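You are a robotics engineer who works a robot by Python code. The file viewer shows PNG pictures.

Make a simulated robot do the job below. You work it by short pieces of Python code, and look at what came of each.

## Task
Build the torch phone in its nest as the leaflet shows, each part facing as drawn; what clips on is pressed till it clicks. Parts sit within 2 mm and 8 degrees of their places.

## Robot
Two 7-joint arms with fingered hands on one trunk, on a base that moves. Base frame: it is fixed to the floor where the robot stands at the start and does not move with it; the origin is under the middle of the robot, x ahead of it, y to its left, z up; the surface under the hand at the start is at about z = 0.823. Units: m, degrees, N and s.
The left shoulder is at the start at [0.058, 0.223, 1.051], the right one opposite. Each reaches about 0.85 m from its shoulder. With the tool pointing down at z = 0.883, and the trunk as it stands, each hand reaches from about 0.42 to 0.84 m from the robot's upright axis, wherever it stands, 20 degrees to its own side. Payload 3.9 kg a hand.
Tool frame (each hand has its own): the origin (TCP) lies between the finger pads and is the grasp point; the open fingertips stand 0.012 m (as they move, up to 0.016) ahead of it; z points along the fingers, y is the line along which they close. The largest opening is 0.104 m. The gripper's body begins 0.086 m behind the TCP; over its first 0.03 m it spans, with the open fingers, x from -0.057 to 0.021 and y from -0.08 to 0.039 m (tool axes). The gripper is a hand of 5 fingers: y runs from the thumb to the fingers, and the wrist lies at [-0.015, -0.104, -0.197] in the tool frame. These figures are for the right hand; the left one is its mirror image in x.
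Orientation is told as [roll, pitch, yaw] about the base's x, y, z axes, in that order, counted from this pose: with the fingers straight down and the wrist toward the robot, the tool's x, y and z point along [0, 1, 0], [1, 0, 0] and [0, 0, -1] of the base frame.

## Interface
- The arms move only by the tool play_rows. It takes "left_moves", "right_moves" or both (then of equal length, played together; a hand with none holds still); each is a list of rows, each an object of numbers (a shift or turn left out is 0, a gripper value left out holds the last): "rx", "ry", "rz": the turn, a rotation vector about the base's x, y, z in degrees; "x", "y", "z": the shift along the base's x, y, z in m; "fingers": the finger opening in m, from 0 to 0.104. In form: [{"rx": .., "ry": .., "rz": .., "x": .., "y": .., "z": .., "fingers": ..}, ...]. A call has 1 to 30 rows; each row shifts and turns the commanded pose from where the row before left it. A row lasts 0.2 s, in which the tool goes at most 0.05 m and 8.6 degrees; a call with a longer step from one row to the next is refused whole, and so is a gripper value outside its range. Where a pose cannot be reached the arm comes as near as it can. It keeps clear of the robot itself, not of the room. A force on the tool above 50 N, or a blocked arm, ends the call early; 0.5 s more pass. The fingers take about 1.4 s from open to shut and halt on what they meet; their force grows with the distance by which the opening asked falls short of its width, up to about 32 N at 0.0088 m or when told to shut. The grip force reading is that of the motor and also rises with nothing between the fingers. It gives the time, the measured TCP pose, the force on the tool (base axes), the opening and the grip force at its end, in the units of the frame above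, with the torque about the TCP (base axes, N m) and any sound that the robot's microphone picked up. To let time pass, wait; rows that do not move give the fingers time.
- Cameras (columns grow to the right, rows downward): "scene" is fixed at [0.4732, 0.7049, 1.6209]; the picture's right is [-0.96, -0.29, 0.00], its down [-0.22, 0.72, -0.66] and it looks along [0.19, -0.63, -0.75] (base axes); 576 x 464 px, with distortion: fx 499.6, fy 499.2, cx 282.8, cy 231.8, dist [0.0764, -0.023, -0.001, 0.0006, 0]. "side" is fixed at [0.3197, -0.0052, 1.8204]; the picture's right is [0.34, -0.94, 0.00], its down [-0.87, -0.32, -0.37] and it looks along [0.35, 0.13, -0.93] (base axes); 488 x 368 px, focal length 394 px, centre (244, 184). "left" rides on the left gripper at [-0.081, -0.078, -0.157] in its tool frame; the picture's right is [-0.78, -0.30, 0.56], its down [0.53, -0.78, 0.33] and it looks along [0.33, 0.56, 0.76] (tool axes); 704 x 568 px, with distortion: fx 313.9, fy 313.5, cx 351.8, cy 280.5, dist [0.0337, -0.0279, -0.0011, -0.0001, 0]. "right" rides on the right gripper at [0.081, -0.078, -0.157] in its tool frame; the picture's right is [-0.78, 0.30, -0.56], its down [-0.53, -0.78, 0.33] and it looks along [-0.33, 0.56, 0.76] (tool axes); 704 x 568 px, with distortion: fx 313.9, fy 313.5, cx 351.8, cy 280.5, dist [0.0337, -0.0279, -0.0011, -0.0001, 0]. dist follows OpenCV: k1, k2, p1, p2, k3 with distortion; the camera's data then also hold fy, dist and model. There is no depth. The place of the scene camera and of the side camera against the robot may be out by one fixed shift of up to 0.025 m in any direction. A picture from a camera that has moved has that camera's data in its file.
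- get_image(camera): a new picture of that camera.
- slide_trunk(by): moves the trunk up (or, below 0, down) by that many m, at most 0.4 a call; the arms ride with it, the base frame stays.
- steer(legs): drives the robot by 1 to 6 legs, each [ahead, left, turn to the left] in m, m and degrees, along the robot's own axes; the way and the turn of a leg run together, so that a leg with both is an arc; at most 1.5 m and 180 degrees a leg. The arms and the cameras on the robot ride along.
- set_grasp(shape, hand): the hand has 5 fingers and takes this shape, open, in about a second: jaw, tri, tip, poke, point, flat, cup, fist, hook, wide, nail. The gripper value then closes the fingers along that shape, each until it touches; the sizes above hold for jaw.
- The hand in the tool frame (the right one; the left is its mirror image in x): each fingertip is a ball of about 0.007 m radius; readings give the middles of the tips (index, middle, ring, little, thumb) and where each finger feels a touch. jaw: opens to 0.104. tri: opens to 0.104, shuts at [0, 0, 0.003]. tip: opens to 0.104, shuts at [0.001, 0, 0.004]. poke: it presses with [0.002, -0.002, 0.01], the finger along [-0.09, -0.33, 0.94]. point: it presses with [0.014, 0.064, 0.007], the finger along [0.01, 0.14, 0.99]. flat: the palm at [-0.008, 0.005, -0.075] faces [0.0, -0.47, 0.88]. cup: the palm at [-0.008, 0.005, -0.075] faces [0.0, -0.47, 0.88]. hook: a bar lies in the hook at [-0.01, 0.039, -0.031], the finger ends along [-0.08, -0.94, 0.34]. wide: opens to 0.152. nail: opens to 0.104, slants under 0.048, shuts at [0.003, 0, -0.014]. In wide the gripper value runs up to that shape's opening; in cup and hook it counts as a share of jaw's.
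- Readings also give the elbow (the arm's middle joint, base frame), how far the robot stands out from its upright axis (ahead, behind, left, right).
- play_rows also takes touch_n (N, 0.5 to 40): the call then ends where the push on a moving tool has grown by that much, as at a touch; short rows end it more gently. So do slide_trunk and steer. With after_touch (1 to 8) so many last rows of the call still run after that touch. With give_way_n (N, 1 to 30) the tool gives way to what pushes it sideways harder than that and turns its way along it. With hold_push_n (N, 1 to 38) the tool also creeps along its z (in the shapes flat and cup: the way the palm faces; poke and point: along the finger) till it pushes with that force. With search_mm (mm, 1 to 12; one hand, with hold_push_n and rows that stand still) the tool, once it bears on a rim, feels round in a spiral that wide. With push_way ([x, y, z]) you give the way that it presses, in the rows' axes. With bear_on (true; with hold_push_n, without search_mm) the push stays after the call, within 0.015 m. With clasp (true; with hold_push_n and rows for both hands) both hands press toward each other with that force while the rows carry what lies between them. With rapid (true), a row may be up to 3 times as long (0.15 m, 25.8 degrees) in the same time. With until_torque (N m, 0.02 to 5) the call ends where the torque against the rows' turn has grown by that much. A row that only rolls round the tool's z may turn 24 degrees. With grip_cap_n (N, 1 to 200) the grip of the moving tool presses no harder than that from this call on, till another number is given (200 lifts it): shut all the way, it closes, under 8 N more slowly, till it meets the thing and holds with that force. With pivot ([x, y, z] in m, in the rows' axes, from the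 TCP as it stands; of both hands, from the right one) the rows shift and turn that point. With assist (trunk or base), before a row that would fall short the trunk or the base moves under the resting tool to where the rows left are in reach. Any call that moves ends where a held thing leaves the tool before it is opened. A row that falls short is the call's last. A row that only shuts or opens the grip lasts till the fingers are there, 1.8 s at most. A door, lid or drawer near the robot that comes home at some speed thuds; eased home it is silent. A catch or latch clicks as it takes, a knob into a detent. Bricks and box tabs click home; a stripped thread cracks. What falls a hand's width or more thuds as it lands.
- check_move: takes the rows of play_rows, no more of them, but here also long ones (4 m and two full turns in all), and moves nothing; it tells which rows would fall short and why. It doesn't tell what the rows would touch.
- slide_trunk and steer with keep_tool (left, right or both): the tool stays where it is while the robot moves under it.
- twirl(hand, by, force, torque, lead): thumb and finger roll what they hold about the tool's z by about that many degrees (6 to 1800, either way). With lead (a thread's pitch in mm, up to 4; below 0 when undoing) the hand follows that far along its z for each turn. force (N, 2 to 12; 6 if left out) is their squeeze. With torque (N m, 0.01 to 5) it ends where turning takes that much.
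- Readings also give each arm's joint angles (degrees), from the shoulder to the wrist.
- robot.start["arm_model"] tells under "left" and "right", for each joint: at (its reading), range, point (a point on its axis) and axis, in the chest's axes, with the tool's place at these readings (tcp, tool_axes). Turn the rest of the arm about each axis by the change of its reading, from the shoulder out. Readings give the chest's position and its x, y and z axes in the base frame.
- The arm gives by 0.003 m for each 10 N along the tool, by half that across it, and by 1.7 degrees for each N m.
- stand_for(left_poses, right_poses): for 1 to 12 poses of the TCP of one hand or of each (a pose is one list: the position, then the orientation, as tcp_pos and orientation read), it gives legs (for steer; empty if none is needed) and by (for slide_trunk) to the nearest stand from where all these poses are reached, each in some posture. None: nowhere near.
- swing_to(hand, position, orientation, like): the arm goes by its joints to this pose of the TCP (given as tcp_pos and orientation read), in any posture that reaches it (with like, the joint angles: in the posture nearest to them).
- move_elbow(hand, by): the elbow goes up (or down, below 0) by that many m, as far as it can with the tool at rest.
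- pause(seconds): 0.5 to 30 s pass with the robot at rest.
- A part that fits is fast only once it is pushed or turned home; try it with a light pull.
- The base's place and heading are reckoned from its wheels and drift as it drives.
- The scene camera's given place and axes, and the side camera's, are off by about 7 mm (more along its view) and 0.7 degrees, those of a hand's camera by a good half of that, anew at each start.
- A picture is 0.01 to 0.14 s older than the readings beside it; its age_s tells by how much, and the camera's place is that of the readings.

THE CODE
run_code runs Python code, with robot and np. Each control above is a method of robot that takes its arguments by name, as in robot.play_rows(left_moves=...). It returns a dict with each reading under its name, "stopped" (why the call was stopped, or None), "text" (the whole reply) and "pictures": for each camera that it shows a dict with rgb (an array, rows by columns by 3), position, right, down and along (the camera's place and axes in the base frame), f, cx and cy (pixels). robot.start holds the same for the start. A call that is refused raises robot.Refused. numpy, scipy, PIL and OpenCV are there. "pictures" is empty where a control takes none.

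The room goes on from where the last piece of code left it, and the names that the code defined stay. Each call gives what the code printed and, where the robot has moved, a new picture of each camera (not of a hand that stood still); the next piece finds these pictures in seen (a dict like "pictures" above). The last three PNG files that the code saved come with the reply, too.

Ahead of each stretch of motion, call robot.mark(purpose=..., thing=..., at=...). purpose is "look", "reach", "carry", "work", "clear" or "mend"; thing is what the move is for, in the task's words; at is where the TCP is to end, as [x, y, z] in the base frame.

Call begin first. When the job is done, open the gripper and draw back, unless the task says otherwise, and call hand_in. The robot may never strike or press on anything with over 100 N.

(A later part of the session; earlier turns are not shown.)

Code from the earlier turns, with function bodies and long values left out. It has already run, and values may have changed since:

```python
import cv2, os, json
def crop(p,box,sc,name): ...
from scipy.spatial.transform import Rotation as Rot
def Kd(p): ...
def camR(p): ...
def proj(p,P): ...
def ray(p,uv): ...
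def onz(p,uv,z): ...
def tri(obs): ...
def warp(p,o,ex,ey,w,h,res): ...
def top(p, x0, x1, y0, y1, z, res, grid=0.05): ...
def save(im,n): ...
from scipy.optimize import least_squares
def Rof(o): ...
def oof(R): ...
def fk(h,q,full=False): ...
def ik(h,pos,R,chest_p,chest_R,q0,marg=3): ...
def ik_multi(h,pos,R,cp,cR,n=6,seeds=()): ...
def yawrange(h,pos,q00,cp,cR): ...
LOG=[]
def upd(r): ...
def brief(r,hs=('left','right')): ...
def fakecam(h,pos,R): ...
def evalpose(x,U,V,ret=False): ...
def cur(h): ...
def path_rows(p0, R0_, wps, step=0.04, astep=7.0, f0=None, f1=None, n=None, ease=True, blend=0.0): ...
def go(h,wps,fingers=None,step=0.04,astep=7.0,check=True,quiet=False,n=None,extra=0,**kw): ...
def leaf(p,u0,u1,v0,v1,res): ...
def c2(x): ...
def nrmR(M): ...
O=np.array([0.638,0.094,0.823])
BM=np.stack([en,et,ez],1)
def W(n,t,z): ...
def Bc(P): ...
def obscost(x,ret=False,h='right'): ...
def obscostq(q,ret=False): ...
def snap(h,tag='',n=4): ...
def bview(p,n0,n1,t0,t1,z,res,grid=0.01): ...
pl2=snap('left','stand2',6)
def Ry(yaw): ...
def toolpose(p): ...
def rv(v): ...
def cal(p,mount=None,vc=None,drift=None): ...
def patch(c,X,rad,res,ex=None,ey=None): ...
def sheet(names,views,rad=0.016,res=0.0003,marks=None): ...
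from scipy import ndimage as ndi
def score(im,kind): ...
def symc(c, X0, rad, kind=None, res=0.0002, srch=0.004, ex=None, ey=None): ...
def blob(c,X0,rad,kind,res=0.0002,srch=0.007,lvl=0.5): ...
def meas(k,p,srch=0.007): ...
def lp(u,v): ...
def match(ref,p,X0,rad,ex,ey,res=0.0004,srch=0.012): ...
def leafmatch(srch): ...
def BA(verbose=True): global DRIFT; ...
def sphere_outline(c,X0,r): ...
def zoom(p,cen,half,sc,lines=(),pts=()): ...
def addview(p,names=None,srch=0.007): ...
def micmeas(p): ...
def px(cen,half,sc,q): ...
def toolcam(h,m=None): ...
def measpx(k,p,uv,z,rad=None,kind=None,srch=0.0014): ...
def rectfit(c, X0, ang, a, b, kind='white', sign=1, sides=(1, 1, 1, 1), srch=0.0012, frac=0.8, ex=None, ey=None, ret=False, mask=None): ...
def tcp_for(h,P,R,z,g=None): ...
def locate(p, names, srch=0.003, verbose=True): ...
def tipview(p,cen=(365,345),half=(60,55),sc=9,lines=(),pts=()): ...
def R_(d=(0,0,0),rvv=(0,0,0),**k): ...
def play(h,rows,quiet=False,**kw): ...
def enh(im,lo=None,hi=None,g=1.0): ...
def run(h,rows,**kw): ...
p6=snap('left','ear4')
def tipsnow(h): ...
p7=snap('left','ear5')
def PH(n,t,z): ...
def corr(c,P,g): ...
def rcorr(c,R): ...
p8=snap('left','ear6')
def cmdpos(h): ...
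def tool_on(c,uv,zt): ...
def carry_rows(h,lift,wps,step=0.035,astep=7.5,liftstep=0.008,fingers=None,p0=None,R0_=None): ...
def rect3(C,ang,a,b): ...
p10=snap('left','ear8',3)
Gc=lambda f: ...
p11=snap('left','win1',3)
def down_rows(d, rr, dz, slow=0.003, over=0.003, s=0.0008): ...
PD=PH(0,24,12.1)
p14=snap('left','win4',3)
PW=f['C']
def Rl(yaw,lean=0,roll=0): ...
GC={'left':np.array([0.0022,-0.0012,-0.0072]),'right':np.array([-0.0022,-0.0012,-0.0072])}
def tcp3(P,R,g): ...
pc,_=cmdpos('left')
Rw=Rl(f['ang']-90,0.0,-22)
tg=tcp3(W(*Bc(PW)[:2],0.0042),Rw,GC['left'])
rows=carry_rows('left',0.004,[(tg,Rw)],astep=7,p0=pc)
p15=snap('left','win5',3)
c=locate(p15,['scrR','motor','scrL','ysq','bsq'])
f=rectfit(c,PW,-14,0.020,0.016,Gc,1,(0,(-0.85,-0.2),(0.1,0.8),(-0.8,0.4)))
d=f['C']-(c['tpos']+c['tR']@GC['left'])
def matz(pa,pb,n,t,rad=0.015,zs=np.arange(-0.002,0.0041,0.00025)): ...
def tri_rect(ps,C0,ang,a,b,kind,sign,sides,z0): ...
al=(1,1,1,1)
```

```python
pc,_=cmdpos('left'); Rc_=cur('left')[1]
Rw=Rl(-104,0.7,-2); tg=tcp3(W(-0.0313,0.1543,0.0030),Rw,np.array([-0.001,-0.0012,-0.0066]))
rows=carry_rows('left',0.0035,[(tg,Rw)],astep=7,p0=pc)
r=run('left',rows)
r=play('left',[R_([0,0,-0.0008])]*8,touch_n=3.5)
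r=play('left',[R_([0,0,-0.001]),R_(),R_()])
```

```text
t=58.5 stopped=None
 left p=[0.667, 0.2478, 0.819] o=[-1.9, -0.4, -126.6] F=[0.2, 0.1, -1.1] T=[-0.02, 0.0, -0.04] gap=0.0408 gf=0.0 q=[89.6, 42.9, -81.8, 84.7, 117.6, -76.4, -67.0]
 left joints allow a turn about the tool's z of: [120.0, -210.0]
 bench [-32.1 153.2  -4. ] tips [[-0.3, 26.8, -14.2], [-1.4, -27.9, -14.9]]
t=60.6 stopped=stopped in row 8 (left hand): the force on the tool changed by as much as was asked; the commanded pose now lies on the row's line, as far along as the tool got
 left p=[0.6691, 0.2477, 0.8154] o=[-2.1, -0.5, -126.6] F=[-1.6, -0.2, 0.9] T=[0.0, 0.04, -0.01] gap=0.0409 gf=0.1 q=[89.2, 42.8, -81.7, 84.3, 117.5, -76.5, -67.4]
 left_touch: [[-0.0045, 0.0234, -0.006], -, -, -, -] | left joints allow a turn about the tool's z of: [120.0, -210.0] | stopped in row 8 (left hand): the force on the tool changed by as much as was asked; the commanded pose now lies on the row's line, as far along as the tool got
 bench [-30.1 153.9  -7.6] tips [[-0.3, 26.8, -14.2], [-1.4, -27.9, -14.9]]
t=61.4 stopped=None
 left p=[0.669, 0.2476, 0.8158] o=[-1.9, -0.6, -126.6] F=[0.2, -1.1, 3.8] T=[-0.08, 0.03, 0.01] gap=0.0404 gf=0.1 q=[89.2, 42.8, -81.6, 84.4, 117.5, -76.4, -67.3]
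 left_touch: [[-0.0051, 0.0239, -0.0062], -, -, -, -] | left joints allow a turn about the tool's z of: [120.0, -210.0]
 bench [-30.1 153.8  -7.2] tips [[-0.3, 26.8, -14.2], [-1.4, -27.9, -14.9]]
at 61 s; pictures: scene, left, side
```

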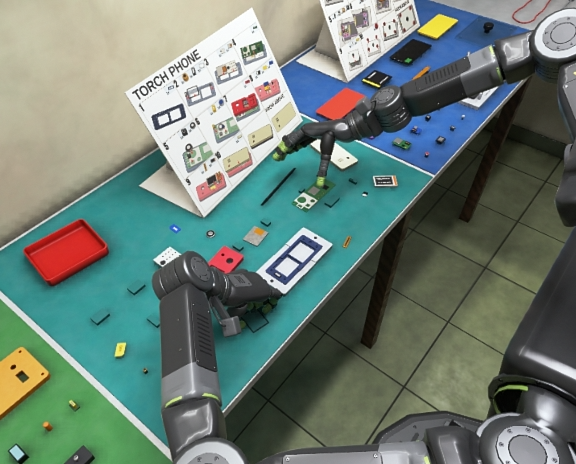

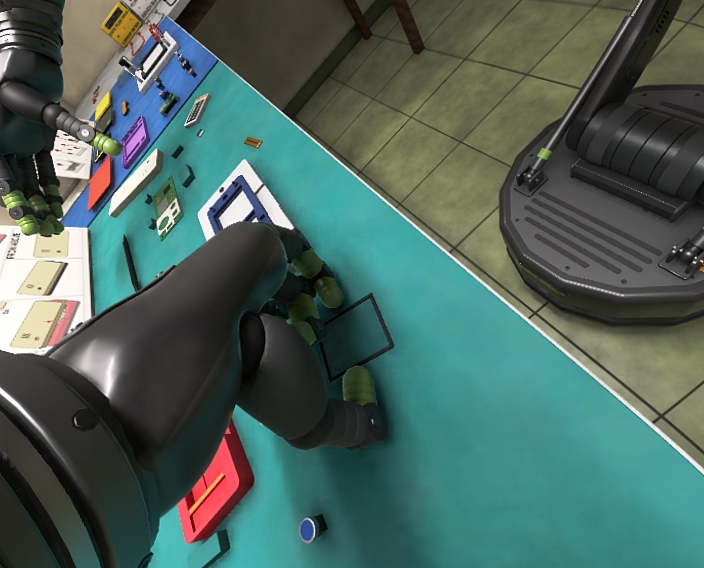

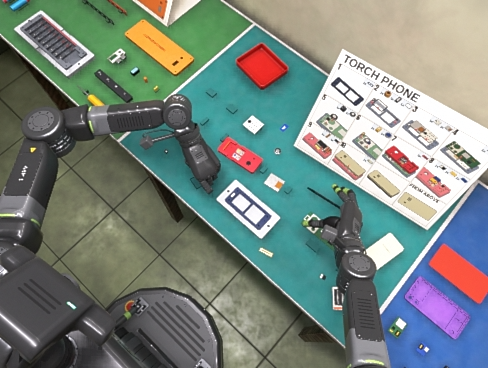

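```python
Rc_=cur('left')[1]; ax=Rc_[:,0]*-0.6
r=play('left',[R_([0,0,-0.0005],ax),R_(),R_()])
r=play('left',[dict(fingers=0.0)],grip_cap_n=3,hold_push_n=5)
p16=snap('left','win6',3); c=locate(p16,['scrR','motor']); print(Bc(c['tpos'])*1000,oof(c['tR']))
f=rectfit(c,PW,-14,0.020,0.016,Gc,1,((-0.8,0.3),(-0.8,-0.4),1,1)); g=c['tR'].T@(f['C']-c['tpos']); print(f,g*1000)
```

```text
t=62.4 stopped=None
 left p=[0.6693, 0.2477, 0.8154] o=[-1.9, -1.3, -126.6] F=[-0.3, -0.2, 3.1] T=[0.05, -0.06, -0.05] gap=0.0415 gf=0.0 q=[88.8, 43.0, -81.3, 84.1, 118.0, -76.3, -68.0]
 left_touch: [[-0.0045, 0.0235, -0.0062], -, -, -, [0.0028, -0.0305, -0.0081]] | left joints allow a turn about the tool's z of: [120.0, -210.0]
 bench [-29.9 154.   -7.6] tips [[-0.3, 26.8, -14.2], [-0.9, -26.8, -15.3]]
t=63.2 stopped=None
 left p=[0.6695, 0.2479, 0.8158] o=[-1.9, -1.2, -126.5] F=[0.6, 0.3, 4.5] T=[0.01, 0.01, -0.05] gap=0.0314 gf=3.1 q=[88.8, 43.0, -81.3, 84.1, 118.0, -76.3, -67.9]
 left_touch: [[0.0004, 0.0167, -0.0066], -, -, -, [0.0022, -0.0232, -0.0078]] | left joints allow a turn about the tool's z of: [120.0, -210.0]
 bench [-29.8 154.2  -7.2] tips [[-2.3, 22.0, -13.4], [-2.3, -26.7, -14.6]]
locate ['scrR', 'motor'] [ 0.19  0.03  0.29 -0.04  0.01  0.02] res px [-0.1 -0.   0.   0. ]
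[-29.622  154.3853  -5.9406] [  -1.8823   -1.2603 -126.4871]
{'C': array([0.6677, 0.2483, 0.8242]), 'b': array([-31.58, 153.91,   1.2 ]), 'ang': -13.44, 'size': array([40.1 , 32.77]), 'n': [26, 3, 43, 24], 'rms': 0.42} [-2.0195  1.0962 -7.0557]
at 63 s; pictures: scene, left, side
```

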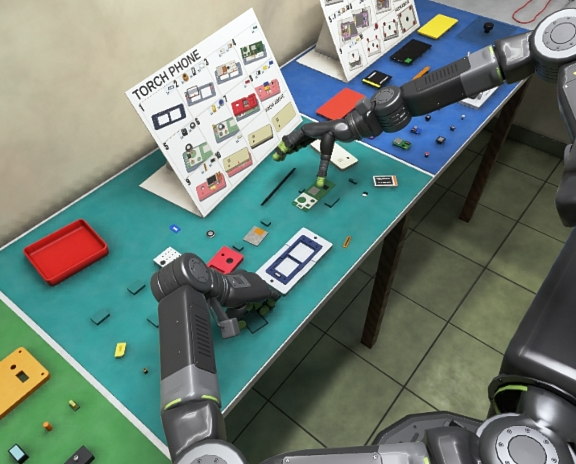

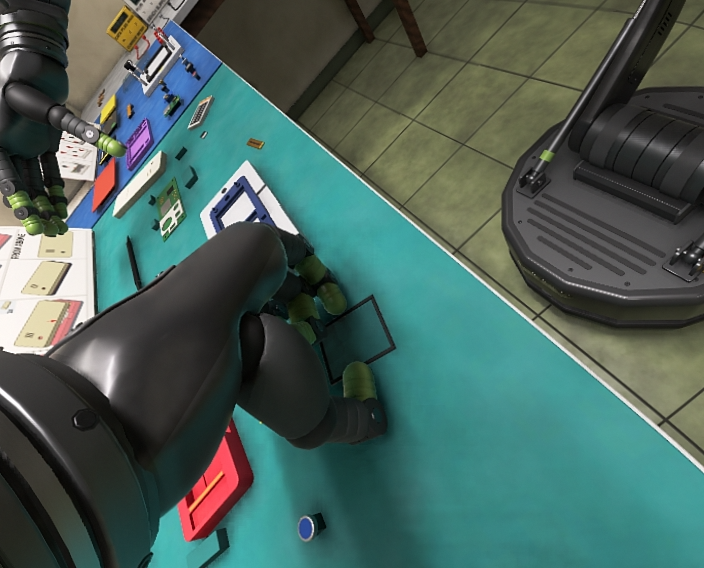

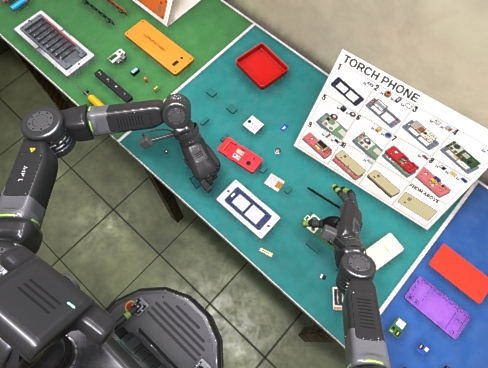

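```python
robot.mark(purpose='carry',thing='the window, to its pocket in the shell',at=tcp_for('left',PD,Ry(0),0.004).round(3).tolist())
r=play('left',[R_([0,0,0.0015]),R_([0,0,0.002]),R_([0,0,0.002]),R_([0,0,0.003])])
p17=snap('left','win7',1)
save(np.hstack([tipview(p16,half=(50,55),sc=7),tipview(p17,half=(50,55),sc=7)]),'a.png')
```

```text
t=64.4 stopped=None
 left p=[0.6681, 0.2472, 0.8222] o=[-2.0, -1.3, -126.6] F=[-0.3, 0.9, -1.1] T=[-0.01, 0.0, -0.02] gap=0.0309 gf=3.4 q=[89.2, 43.1, -80.8, 84.4, 118.2, -76.9, -67.4]
 left_touch: [[0.0029, 0.0176, -0.0063], -, -, -, [0.002, -0.0198, -0.0078]] | left joints allow a turn about the tool's z of: [120.0, -230.0]
 bench [-30.8 153.1  -0.8] tips [[-2.3, 22.0, -13.4], [-1.8, -25.1, -13.8]]
at 64 s; pictures: scene, left, side, a.png
```

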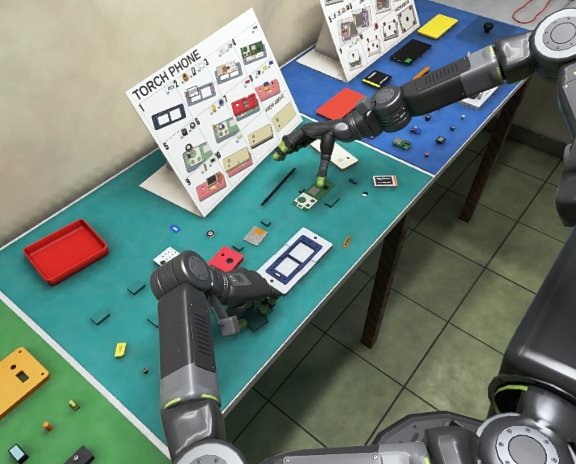

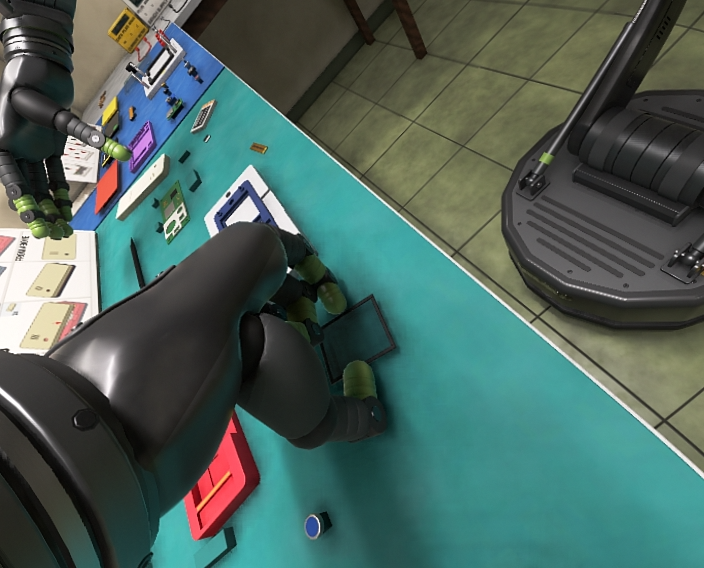

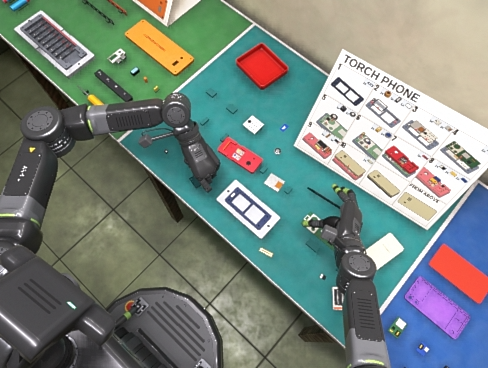

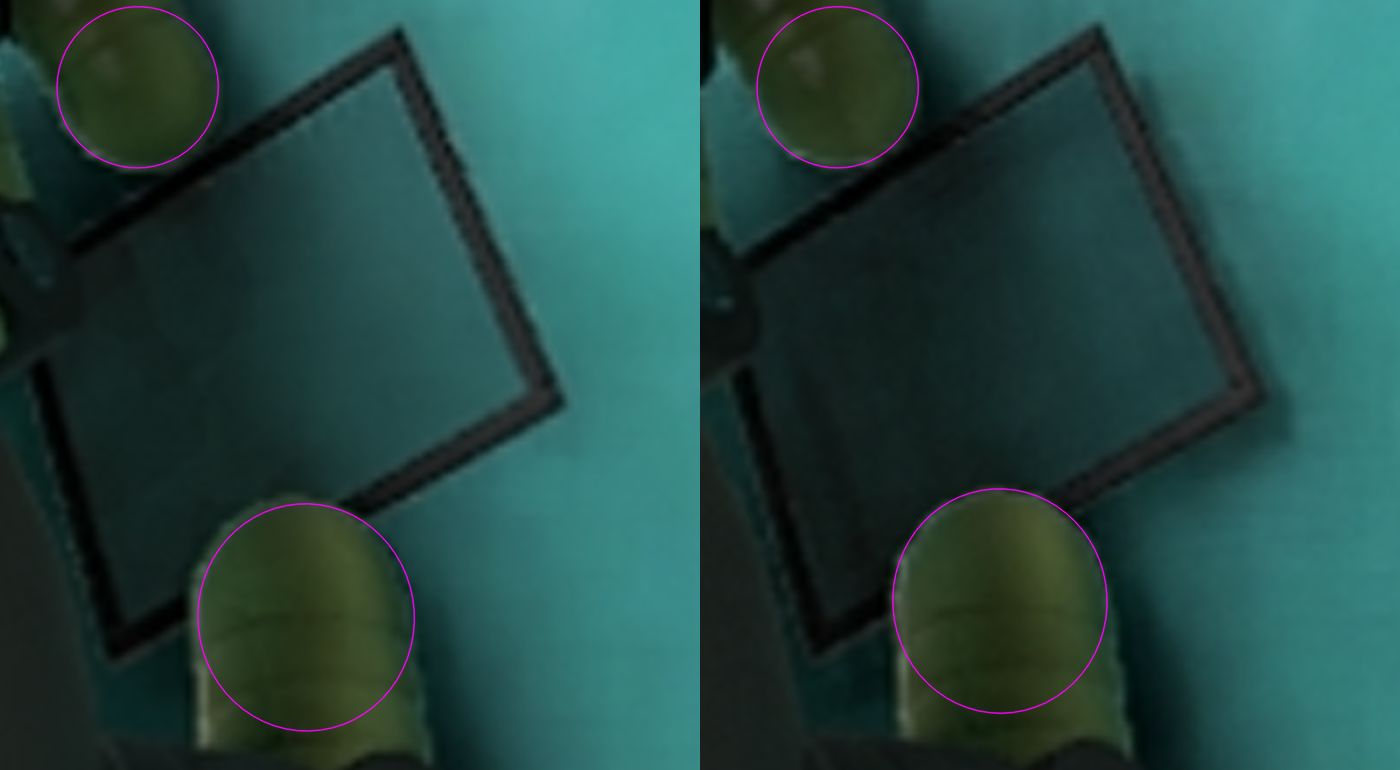

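```python
def edgepts(c,T,Rm,segs,kind,srch,mask=None,gmin=0.15):
    # segs: (a,b,outward normal,sign) in the body frame (m); returns measured edge pixels and their segment
    sc=score(c['rgb'],kind) if isinstance(kind,str) else kind(c['rgb'].astype(np.float32)); out=[]
    for si,(a,b,sg) in enumerate(segs):
        A_=T+Rm@a; B_=T+Rm@b; ua,ub=proj(c,A_),proj(c,B_); L=np.linalg.norm(ub-ua)
        if min(ua.min(),ub.min())<-1000: continue
        for s in np.linspace(0,1,max(2,int(L/1.5))):
            Pp=A_+(B_-A_)*s; u=proj(c,Pp); tv=proj(c,Pp+(B_-A_)*0.01)-u; tv/=np.linalg.norm(tv); nv=np.array([-tv[1],tv[0]])
            if (u<srch+2).any() or (u>[701-srch,565-srch]).any(): continue
            if mask is not None and mask[int(round(u[1])),int(round(u[0]))]: continue
            o=np.linspace(-srch,srch,int(srch*10)+1); uv=(u+np.outer(o,nv)).astype(np.float32)
            pr_=cv2.remap(sc,uv[None,:,0].copy(),uv[None,:,1].copy(),cv2.INTER_CUBIC)[0]; g=np.gradient(ndi.gaussian_filter1d(pr_,1.5,mode='nearest'))*5
            g=np.abs(g) if sg==0 else g*sg; k=g.argmax()
            if 1<k<len(o)-2 and g[k]>gmin*10:
                w=np.clip(g-0.5*g[k],0,None); lab=ndi.label(w>0)[0]; w=w*(lab==lab[k]); out.append((a+(b-a)*s,u+nv*(w@o)/w.sum(),nv,si))
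    return out
def rectsegs(a,b,z=0,sg=1,fr=0.85,cx=0,cy=0):
    # body x along a; sg=+1: brighter inside (body z up, seen from above)
    q=[((a,-b*fr),(a,b*fr)),((a*fr,b),(-a*fr,b)),((-a,b*fr),(-a,-b*fr)),((-a*fr,-b),(a*fr,-b))]
    return [(np.array([p[0]+cx,p[1]+cy,z]),np.array([q_[0]+cx,q_[1]+cy,z]),-sg) for p,q_ in q]
def fingermask(c,cams_tool=None):
    f=c['rgb'].astype(int); m=((f[...,1]>f[...,2]*1.25+6)&(f[...,0]>f[...,2]*0.95)&(f[...,1]>f[...,0]*1.06)).astype(np.uint8)
    m=cv2.morphologyEx(m,cv2.MORPH_OPEN,np.ones((4,4),np.uint8)); return cv2.dilate(m,np.ones((7,7),np.uint8))
def fit6(cams,T,Rm,segs,kind,srchs=(3,2,1.5),sig=(0.002,0.002,0.002,5,5,5),masks=None,gmin=0.15):
    T0,R0m=T.copy(),Rm.copy(); x=np.zeros(6); sg=np.r_[sig[:3],np.radians(sig[3:])]
    masks=masks or [fingermask(c) for c in cams]
    for srch in srchs:
        T=T0+BM@x[:3]; Rm=rv(BM@x[3:])@R0m; E=[edgepts(c,T,Rm,segs,kind,srch,m,gmin) for c,m in zip(cams,masks)]
        D=[(c,np.array([e[0] for e in Ec]),np.array([e[1] for e in Ec]),np.array([e[2] for e in Ec])) for c,Ec in zip(cams,E) if Ec]
        def f(x):
            T=T0+BM@x[:3]; Rm=rv(BM@x[3:])@R0m
            return np.concatenate([((proj(c,T+Pb@Rm.T)-u)*nv).sum(1)/0.3 for c,Pb,u,nv in D]+[x/sg])
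        o=least_squares(f,x,loss='cauchy',x_scale=1e-3); x=o.x
    T=T0+BM@x[:3]; Rm=rv(BM@x[3:])@R0m; sd_=np.sqrt(np.diag(np.linalg.pinv(o.jac.T@o.jac)))*2
    print(' fit',(Bc(T)*1000).round(2),'rot(n,t,z)',Rot.from_matrix(BM.T@Rm).as_euler('xyz',degrees=True).round(1),'pts',[[sum(1 for e in Ec if e[3]==i) for i in range(len(segs))] for Ec in E],'med',np.median(np.abs(o.fun[:-6])*0.3).round(2),'sd',(sd_*np.r_[[1000]*3,[57.3]*3]).round(2))
    return T,Rm
def Rb(ang): return BM@rv([0,0,np.radians(ang)])
def segl(c,T,Rm,segs,col=(0,255,0)): return [(proj(c,np.array([T+Rm@a,T+Rm@b])),col) for a,b,_ in segs]
WSEG=rectsegs(0.01995,0.016)
c=cal(p16); T,Rm=fit6([c],PW*1,Rb(-13.5),WSEG,Gc,sig=(0.002,0.002,0.0002,0.2,0.2,3)); g16=(c['tR'].T@(T-c['tpos']),c['tR'].T@Rm)
c=locate(p17,['scrR','motor']); T,Rm=fit6([c],c['tpos']+c['tR']@g16[0],c['tR']@g16[1],WSEG,Gc,sig=(0.002,0.002,0.0005,1,3,3)); gw=(c['tR'].T@(T-c['tpos']),c['tR'].T@Rm); print(g16[0]*1000,gw[0]*1000)
def place_pose(g,T,Rm): R=Rm@g[1].T; return T-R@g[0],R
tg,Rn=place_pose(g16 if 0 else (gw[0],g16[1]),PH(0,24,16.5),Rb(90-0.13)); print(oof(Rn),Bc(tg)*1000)
pc=c['tpos']
rows=carry_rows('left',0.010,[(pc+(tg-pc)*0.3*np.array([1,1,0])+[0,0,0.018],Rl(-72,1.3,-2)),(tg+[0,0,0.008],Rn)],astep=7.8,p0=pc,R0_=c['tR'],liftstep=0.005)+[R_([0,0,-0.005]),R_([0,0,-0.003])]
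print(len(rows)); r=run('left',rows)
p18=snap('left','win8',2); q18=snap('right','win8',2); c=locate(p18,['scrL','scrR','disp','spk']); cq=locate(q18,['scrR','disp','spk'])
Tw=c['tpos']+c['tR']@gw[0]; Rw_=c['tR']@gw[1]; print(Bc(Tw)*1000)
save(tipview(p18,half=(65,65),sc=8,lines=[(proj(c,rect3(PD,90,0.023,0.019)),(255,255,0))]+segl(c,Tw,Rw_,WSEG)),'a.png')
save(zoom(q18,proj(cq,PD+[0,0,0.008]),(70,70),7,[(proj(cq,rect3(PD,90,0.023,0.019)),(255,255,0))]+segl(cq,Tw,Rw_,WSEG)),'b.png')
```

```text
fit [-31.04 156.45   1.16] rot(n,t,z) [ -0.1  -0.3 -13.2] pts [[27, 19, 29, 29]] med 0.11 sd [0.14 0.25 0.39 0.52 0.48 0.33]
locate ['scrR', 'motor'] [ 0.05  0.44 -0.25 -0.01  0.02  0.04] res px [-0.   0.   0.1  0. ]
 fit [-31.86 155.76   6.47] rot(n,t,z) [ -0.4  -0.8 -13.1] pts [[24, 19, 28, 28]] med 0.13 sd [0.39 0.76 1.24 0.81 0.96 0.39]
[-2.104  -1.5059 -7.0746] [-1.9155 -0.8518 -6.5348]
[ -2.2051  -1.1626 -23.3705] [-4.0341 24.4475  9.915 ]
19
t=66.8 stopped=stopped in row 11 (left hand): the held thing left the tool; the commanded pose is now the measured one
 left p=[0.6575, 0.1915, 0.8418] o=[-2.2, -1.0, -81.5] F=[0.4, -0.2, 0.1] T=[0.02, -0.01, 0.0] gap=0.0199 gf=0.0 q=[96.4, 45.9, -89.4, 104.0, 91.1, -51.2, -2.2]
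 left joints allow a turn about the tool's z of: [160.0, -170.0] | stopped in row 11 (left hand): the held thing left the tool; the commanded pose is now the measured one
 bench [-19.3  97.5  18.8] tips [[-3.2, 14.4, -14.4], [-3.3, -18.8, -15.7]]
locate ['scrR'] [-0.04  0.25 -0.37  0.04 -0.01 -0.01] res px [0.1 0.1]
locate ['scrR', 'disp', 'spk'] [-0.46  0.09  0.1   0.02  0.    0.04] res px [ 0.   0.1  0.  -0.  -0.1 -0. ]
[-21.4119  97.8268  24.9807]
at 67 s; pictures: scene, left, side, a.png, b.png
```

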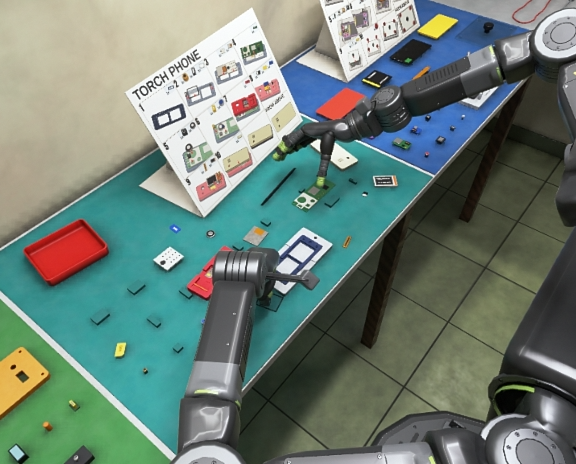

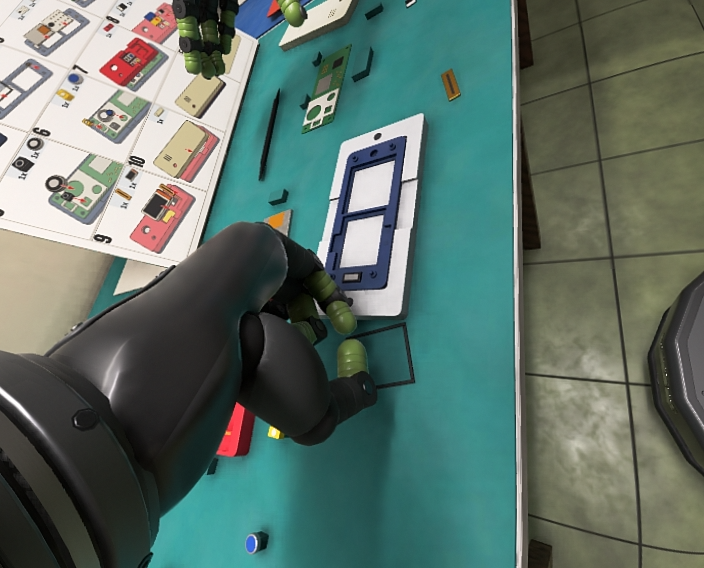

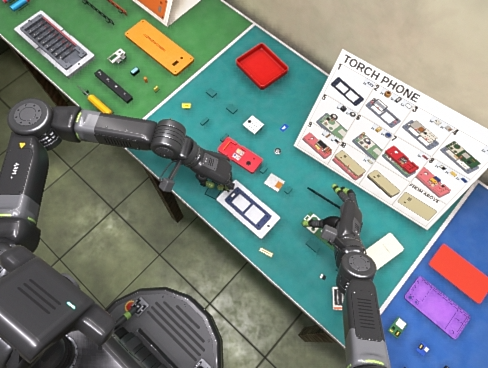

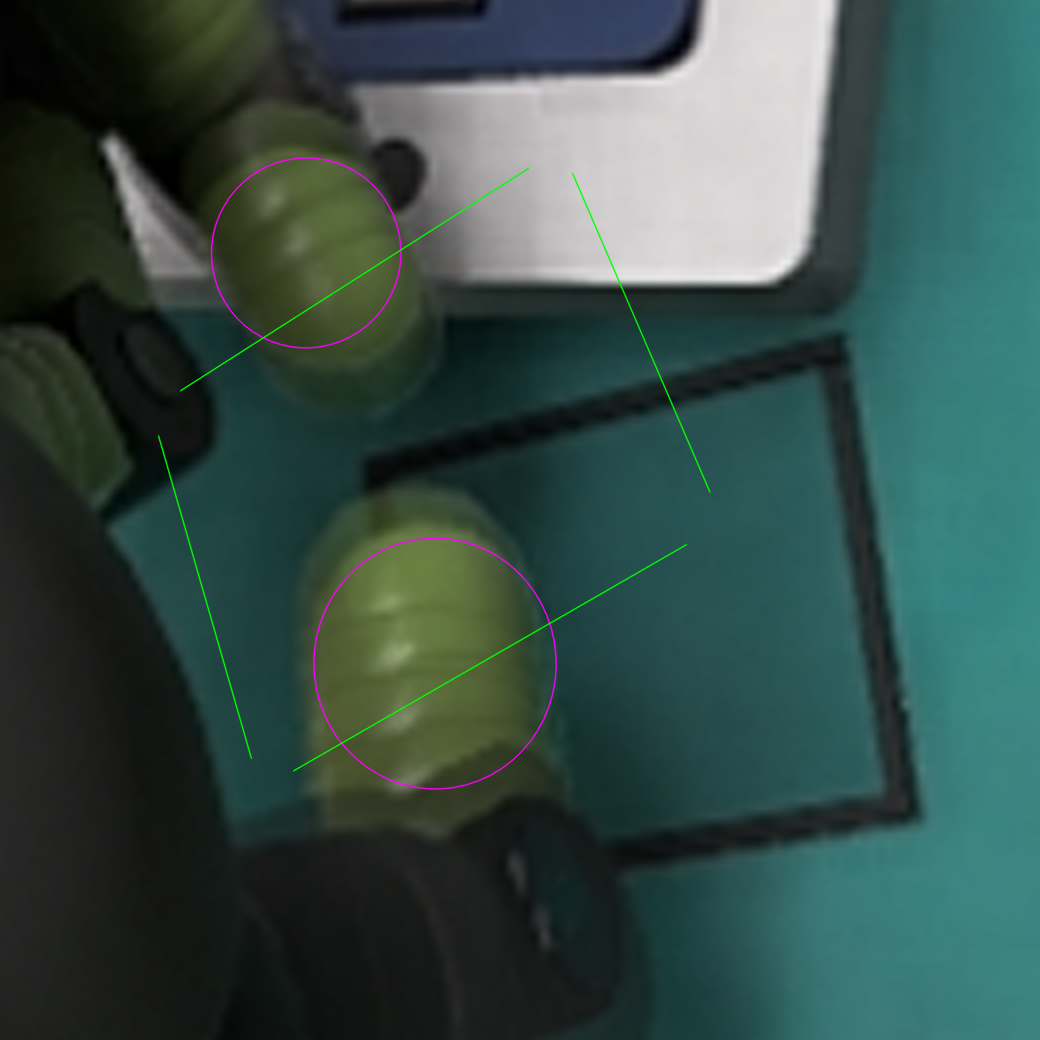

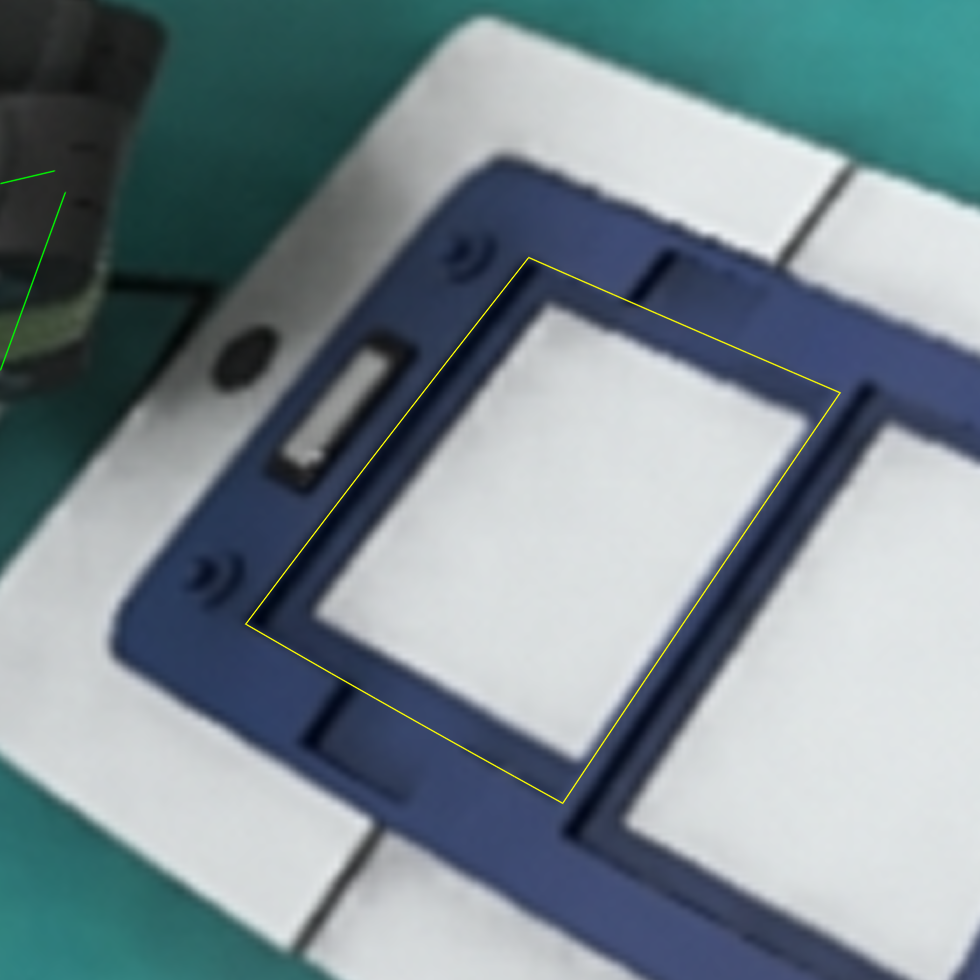

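```python
p19=snap('left','win9',4); c=locate(p19,['scrL','scrR'])
cs=onz(c,np.array([px((365,345),(65,65),8,q_) for q_ in ((362,458),(845,336),(922,820))]),O[2]+0.0011); b=Bc(cs); print(b*1000)
C0=(cs[0]+cs[2])/2; ang=np.degrees(np.arctan2(*(b[0]-b[1])[[1,0]])); print(ang)
Tw,Rw_=fit6([c],C0,Rb(ang),WSEG,Gc,sig=(0.002,0.002,0.0002,0.2,0.2,3))
save(enh(bview(c,-0.07,0.04,0.04,0.16,0.0011,0.00012,0.01),0,200),'a.png')
```

```text
locate ['scrR'] [-0.1   0.29 -0.44  0.05 -0.01 -0.02] res px [0.1 0.1]
[[ -0.0908  93.0408   1.1   ]
 [-43.4653  81.5551   1.1   ]
 [-53.0815 116.5852   1.1   ]]
14.831594072235141
 fit [-26.53 104.88   1.34] rot(n,t,z) [-0.1  0.  15.4] pts [[0, 24, 30, 26]] med 0.1 sd [0.4  0.17 0.88 0.53 0.4  0.43]
at 67 s; pictures: a.png
```

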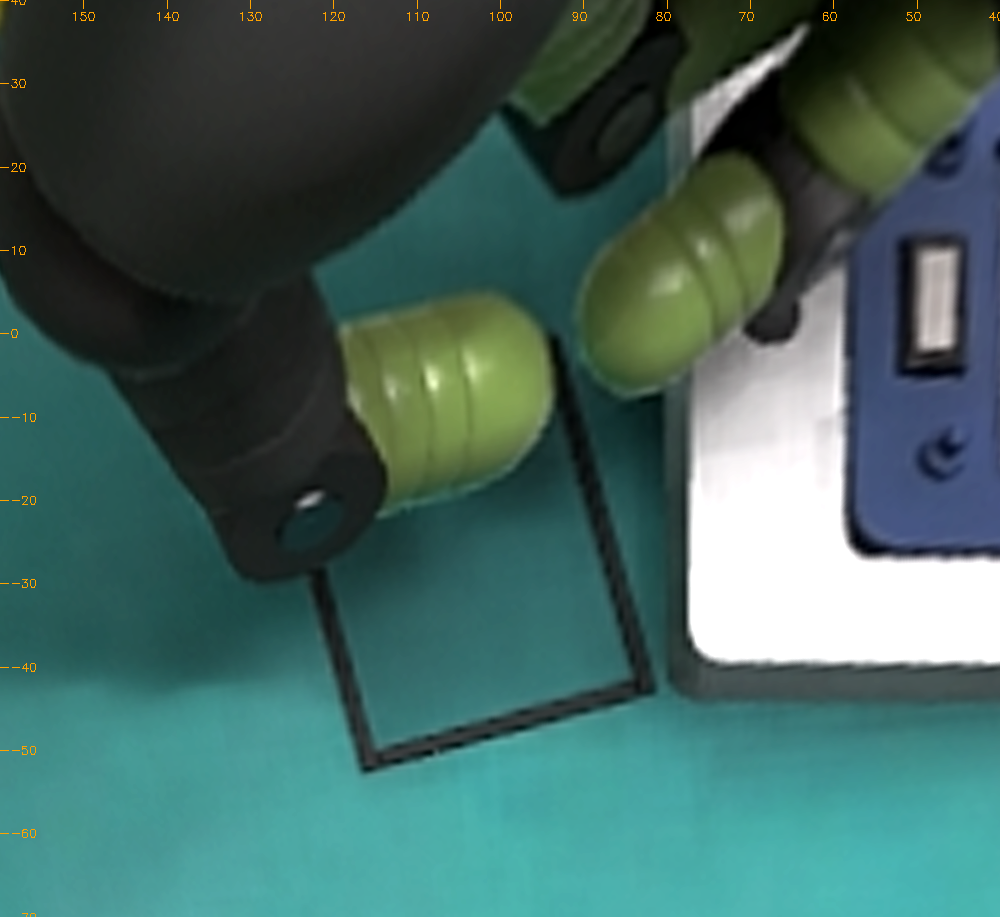

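```python
GN=np.array([0.0018,-0.001,-0.0066])
Rw=Rl(15.4,1.1,-2); tg=tcp3(np.r_[Tw[:2],O[2]+0.007],Rw,GN); p,R=cur('left')
robot.mark(purpose='mend',thing='the dropped window',at=(tg-[0,0,0.007]).round(3).tolist())
rows=carry_rows('left',0,[(np.r_[tg[:2]*0.8+p[:2]*0.2,p[2]],Rl(-8,1.1,-2)),(tg+[0,0,0.003],Rw),(tg,Rw)],step=0.01,fingers=0.046)
r=run('left',rows,grip_cap_n=3)
p20=snap('left','win10',3); c=locate(p20,['scrL','scrR','disp','spk','keydot','ysq','bsq','motor','camlens'])
Tw,Rw_=fit6([c],Tw,Rw_,WSEG,Gc,sig=(0.002,0.002,0.0002,0.2,0.2,3)); print(Bc(c['tpos']+c['tR']@GN)*1000,rcorr(c,Rw))
save(tipview(p20,half=(65,65),sc=6),'a.png')
```

```text
t=70.1 stopped=None
 left p=[0.6547, 0.1988, 0.8222] o=[-1.6, -1.0, -6.8] F=[-0.1, -0.1, -0.4] T=[-0.02, -0.02, 0.01] gap=0.0455 gf=0.1 q=[94.3, 33.9, -91.4, 116.8, 46.4, -92.2, 98.5]
 left joints allow a turn about the tool's z of: [240.0, -90.0]
 bench [-24.7 103.2  -0.8] tips [[-0.9, 30.1, -14.5], [-1.0, -30.0, -15.4]]
locate ['scrL', 'disp', 'spk', 'keydot', 'ysq', 'bsq'] [-0.53  0.02  0.1  -0.02 -0.06  0.06] res px [ 0.1 -0.  -0.  -0.1  0.1 -0.1 -0.1 -0.  -0.1 -0.1 -0.   0.4]
 fit [-26.27 104.76   0.47] rot(n,t,z) [-0.  -0.  15.3] pts [[26, 33, 10, 34]] med 0.1 sd [0.27 0.4  0.64 0.41 0.31 0.38]
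[-26.254  104.2277   6.2059] [-0.3677  0.1136 -0.3892]
at 70 s; pictures: scene, left, side, a.png
```

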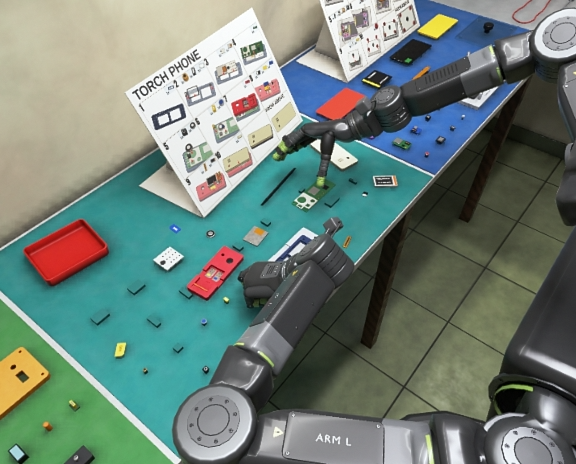

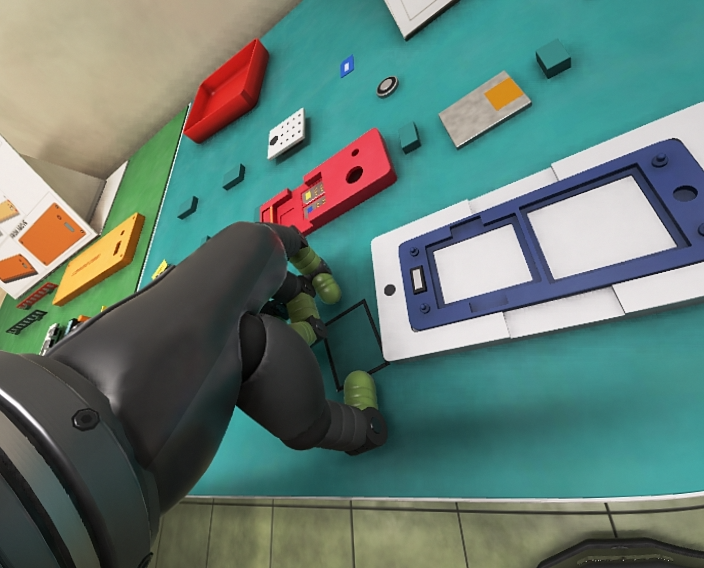

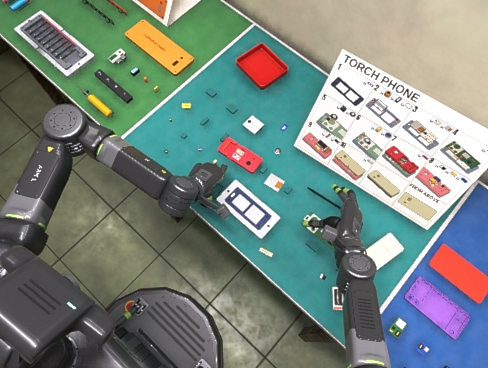

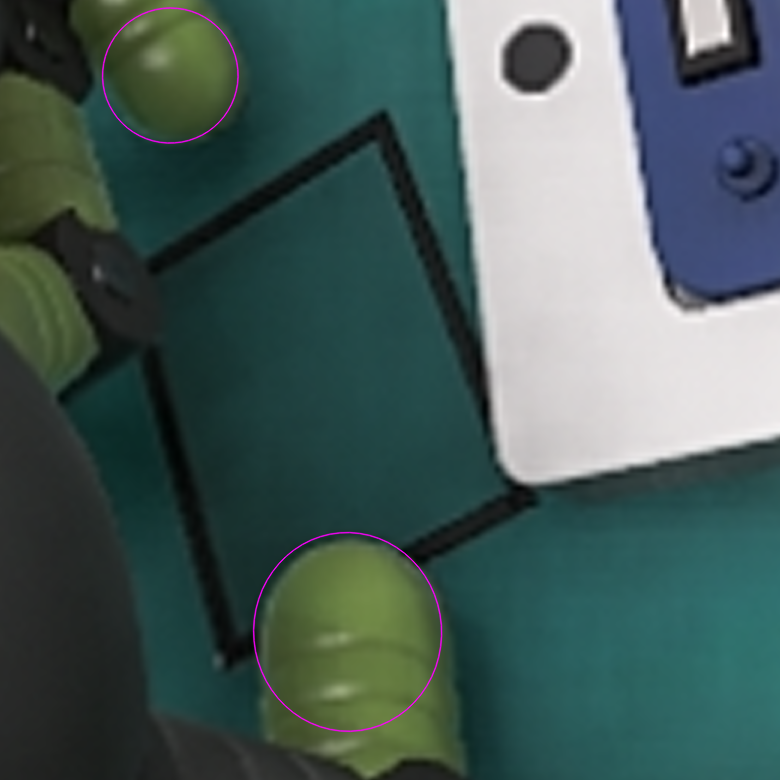

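```python
def touches(r,h):
    t=[l for l in r['text'].split('\n') if l.startswith(h+'_touch')]
    if not t: return [None]*5
    return eval(t[0].split(':',1)[1].replace(' -,',' None,').replace('[-,','[None,').replace(' -]',' None]').replace(' -,',' None,'))
def both_down(h,r,span,push=0.0009,maxit=3):
    tc=touches(r,h); first=True
    for it in range(maxit+1):
        if tc[0] and tc[4] and not first: break
        sgn=0 if (bool(tc[0])==bool(tc[4])) else (1 if tc[0] else -1)
        a=(0.2 if first else 0.4)*0.05/span*sgn; Rc_=cur(h)[1]
        r=play(h,[R_([0,0,-(push if first or sgn==0 else 0)-abs(np.radians(a))*span/2],-Rc_[:,0]*a),R_()],quiet=True); tc=touches(r,h); first=False
        print('  lean %+.2f'%a,r[h+'_orientation'],r[h+'_force'],tc[0],tc[4])
    return r
d=Tw-(c['tpos']+c['tR']@GN); d[2]=0
r=play('left',down_rows(d,rcorr(c,Rw),0.0058),touch_n=3)
r=both_down('left',r,0.054)
r=play('left',[dict(fingers=0.0)],grip_cap_n=2.5,hold_push_n=4)
p21=snap('left','win11',3); c=locate(p21,['scrL','scrR','disp','spk','keydot','ysq','bsq','motor','camlens'])
Tw,Rw_=fit6([c],Tw,Rw_,WSEG,Gc,sig=(0.002,0.002,0.0002,0.2,0.2,3)); gw=(c['tR'].T@(Tw-c['tpos']),c['tR'].T@Rw_); print(gw[0]*1000,oof(c['tR']))
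```

```text
t=72.3 stopped=stopped in row 8 (left hand): the force on the tool changed by as much as was asked; the commanded pose now lies on the row's line, as far along as the tool got
 left p=[0.6533, 0.1993, 0.8163] o=[-2.2, -0.8, -7.3] F=[-0.8, 0.8, 1.4] T=[0.0, 0.06, -0.02] gap=0.0453 gf=0.0 q=[93.5, 34.6, -91.4, 116.9, 45.8, -90.9, 98.1]
 left_touch: [-, -, -, -, [0.0013, -0.025, -0.0067]] | left joints allow a turn about the tool's z of: [240.0, -90.0] | stopped in row 8 (left hand): the force on the tool changed by as much as was asked; the commanded pose now lies on the row's line, as far along as the tool got
 bench [-26.2 103.1  -6.7] tips [[-0.9, 30.1, -14.5], [-1.0, -30.0, -15.4]]
  lean -0.19 [-2.2, -0.8, -7.3] [0.6, 0.5, 2.6] None [0.0015, -0.0255, -0.0057]
  lean -0.37 [-2.3, -0.2, -7.3] [1.1, 1.0, 2.4] None [0.002, -0.0252, -0.007]
  lean -0.37 [-2.4, -0.1, -7.3] [1.3, -0.1, 2.7] None [0.0021, -0.0253, -0.0054]
  lean -0.37 [-2.3, 0.1, -7.3] [0.0, -0.3, 5.5] [-0.0042, 0.0269, -0.0056] [0.0026, -0.0255, -0.0064]
t=75.2 stopped=None
 left p=[0.6532, 0.1989, 0.8161] o=[-2.3, 0.2, -7.3] F=[0.2, -0.8, 2.2] T=[-0.02, -0.04, 0.0] gap=0.0393 gf=2.7 q=[93.4, 34.6, -90.9, 116.3, 46.8, -90.6, 97.5]
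 left_touch: [[0.0001, 0.023, -0.0077], -, -, -, [0.0016, -0.0232, -0.0058]] | left joints allow a turn about the tool's z of: [240.0, -90.0]
 bench [-26.1 102.7  -6.9] tips [[-1.5, 25.3, -14.1], [-1.6, -28.6, -13.2]]
locate ['scrL', 'disp', 'spk', 'keydot', 'ysq', 'bsq'] [ 0.1   0.02  0.27  0.01 -0.06  0.  ] res px [ 0.1 -0.1 -0.1  0.   0.1 -0.  -0.  -0.2 -0.1 -0.2 -0.   0.5]
 fit [-26.12 104.63   0.45] rot(n,t,z) [ 0.3 -0.1 15.7] pts [[23, 32, 11, 35]] med 0.1 sd [0.16 0.23 0.37 0.56 0.3  0.36]
[ 1.6354 -0.7569 -6.3366] [-2.2673  0.0799 -7.2338]
at 75 s; pictures: scene, left, side
```

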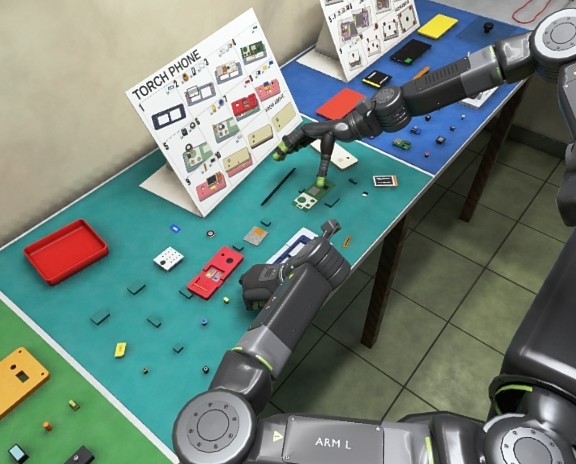

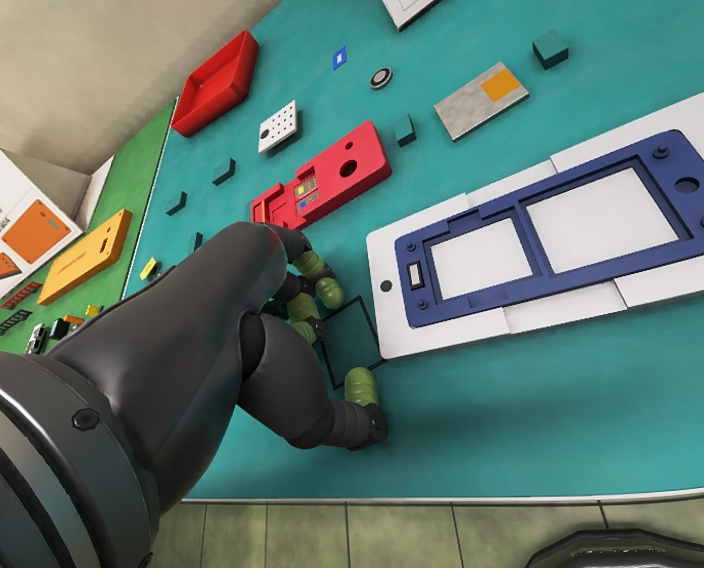

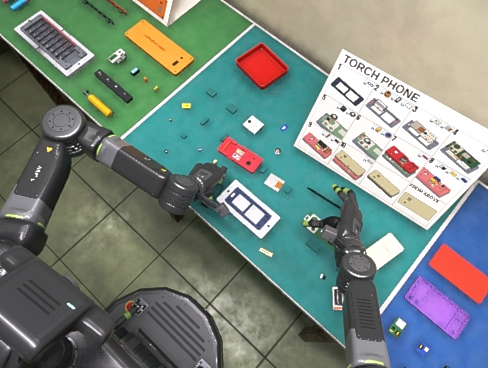

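```python
robot.mark(purpose='carry',thing='the window, to its pocket in the shell',at=tcp_for('left',PD,Ry(-90),0.006).round(3).tolist())
p,R=c['tpos'],c['tR']; Rz=rv([0,0,np.radians(-105.8)])
def about(P_new,ang):
    Rn_=rv([0,0,np.radians(ang)])@R; q_=P_new-Rn_@gw[0]; q_[2]=p[2]; return q_,Rn_
rows=path_rows(p,R,[about(W(-0.024,0.118,0),-15),about(W(-0.016,0.134,0),-60),about(W(-0.008,0.136,0),-105.8)],astep=7.5)
print(len(rows)); r=run('left',rows,hold_push_n=2.5)
p22=snap('left','win12',3); c=locate(p22,['scrL','scrR','disp','spk','keydot','ysq','bsq','motor','camlens'])
Tw,Rw_=fit6([c],c['tpos']+c['tR']@gw[0],c['tR']@gw[1],WSEG,Gc,sig=(0.002,0.002,0.0003,0.5,0.5,3)); gw=(c['tR'].T@(Tw-c['tpos']),c['tR'].T@Rw_); print(gw[0]*1000,oof(c['tR']))
save(tipview(p22,half=(65,65),sc=6,lines=segl(c,Tw,Rw_,WSEG)),'a.png')
```

```text
16
t=78.9 stopped=None
 left p=[0.6815, 0.2229, 0.8169] o=[-2.3, -0.2, -113.2] F=[-0.4, 0.3, 1.9] T=[0.02, 0.01, 0.03] gap=0.0407 gf=2.4 q=[88.5, 41.7, -80.7, 85.1, 112.3, -69.2, -53.5]
 left_touch: [[0.0008, 0.0225, -0.0075], -, -, -, [0.0035, -0.0227, -0.0074]] | left joints allow a turn about the tool's z of: [120.0, -210.0]
 bench [ -9.1 135.7  -6.1] tips [[-1.2, 26.9, -14.3], [-1.1, -28.1, -15.1]]
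locate ['scrR', 'motor'] [-0.03 -0.31  0.15 -0.04  0.02  0.03] res px [-0.1 -0.   0.  -0. ]
 fit [ -6.38 135.34   0.01] rot(n,t,z) [  0.5  -0.5 -90.9] pts [[23, 31, 11, 36]] med 0.07 sd [0.39 0.42 0.81 0.54 0.63 0.32]
[ 2.5218 -0.0355 -6.7067] [  -2.3081   -0.1994 -113.2074]
at 79 s; pictures: scene, left, side, a.png
```

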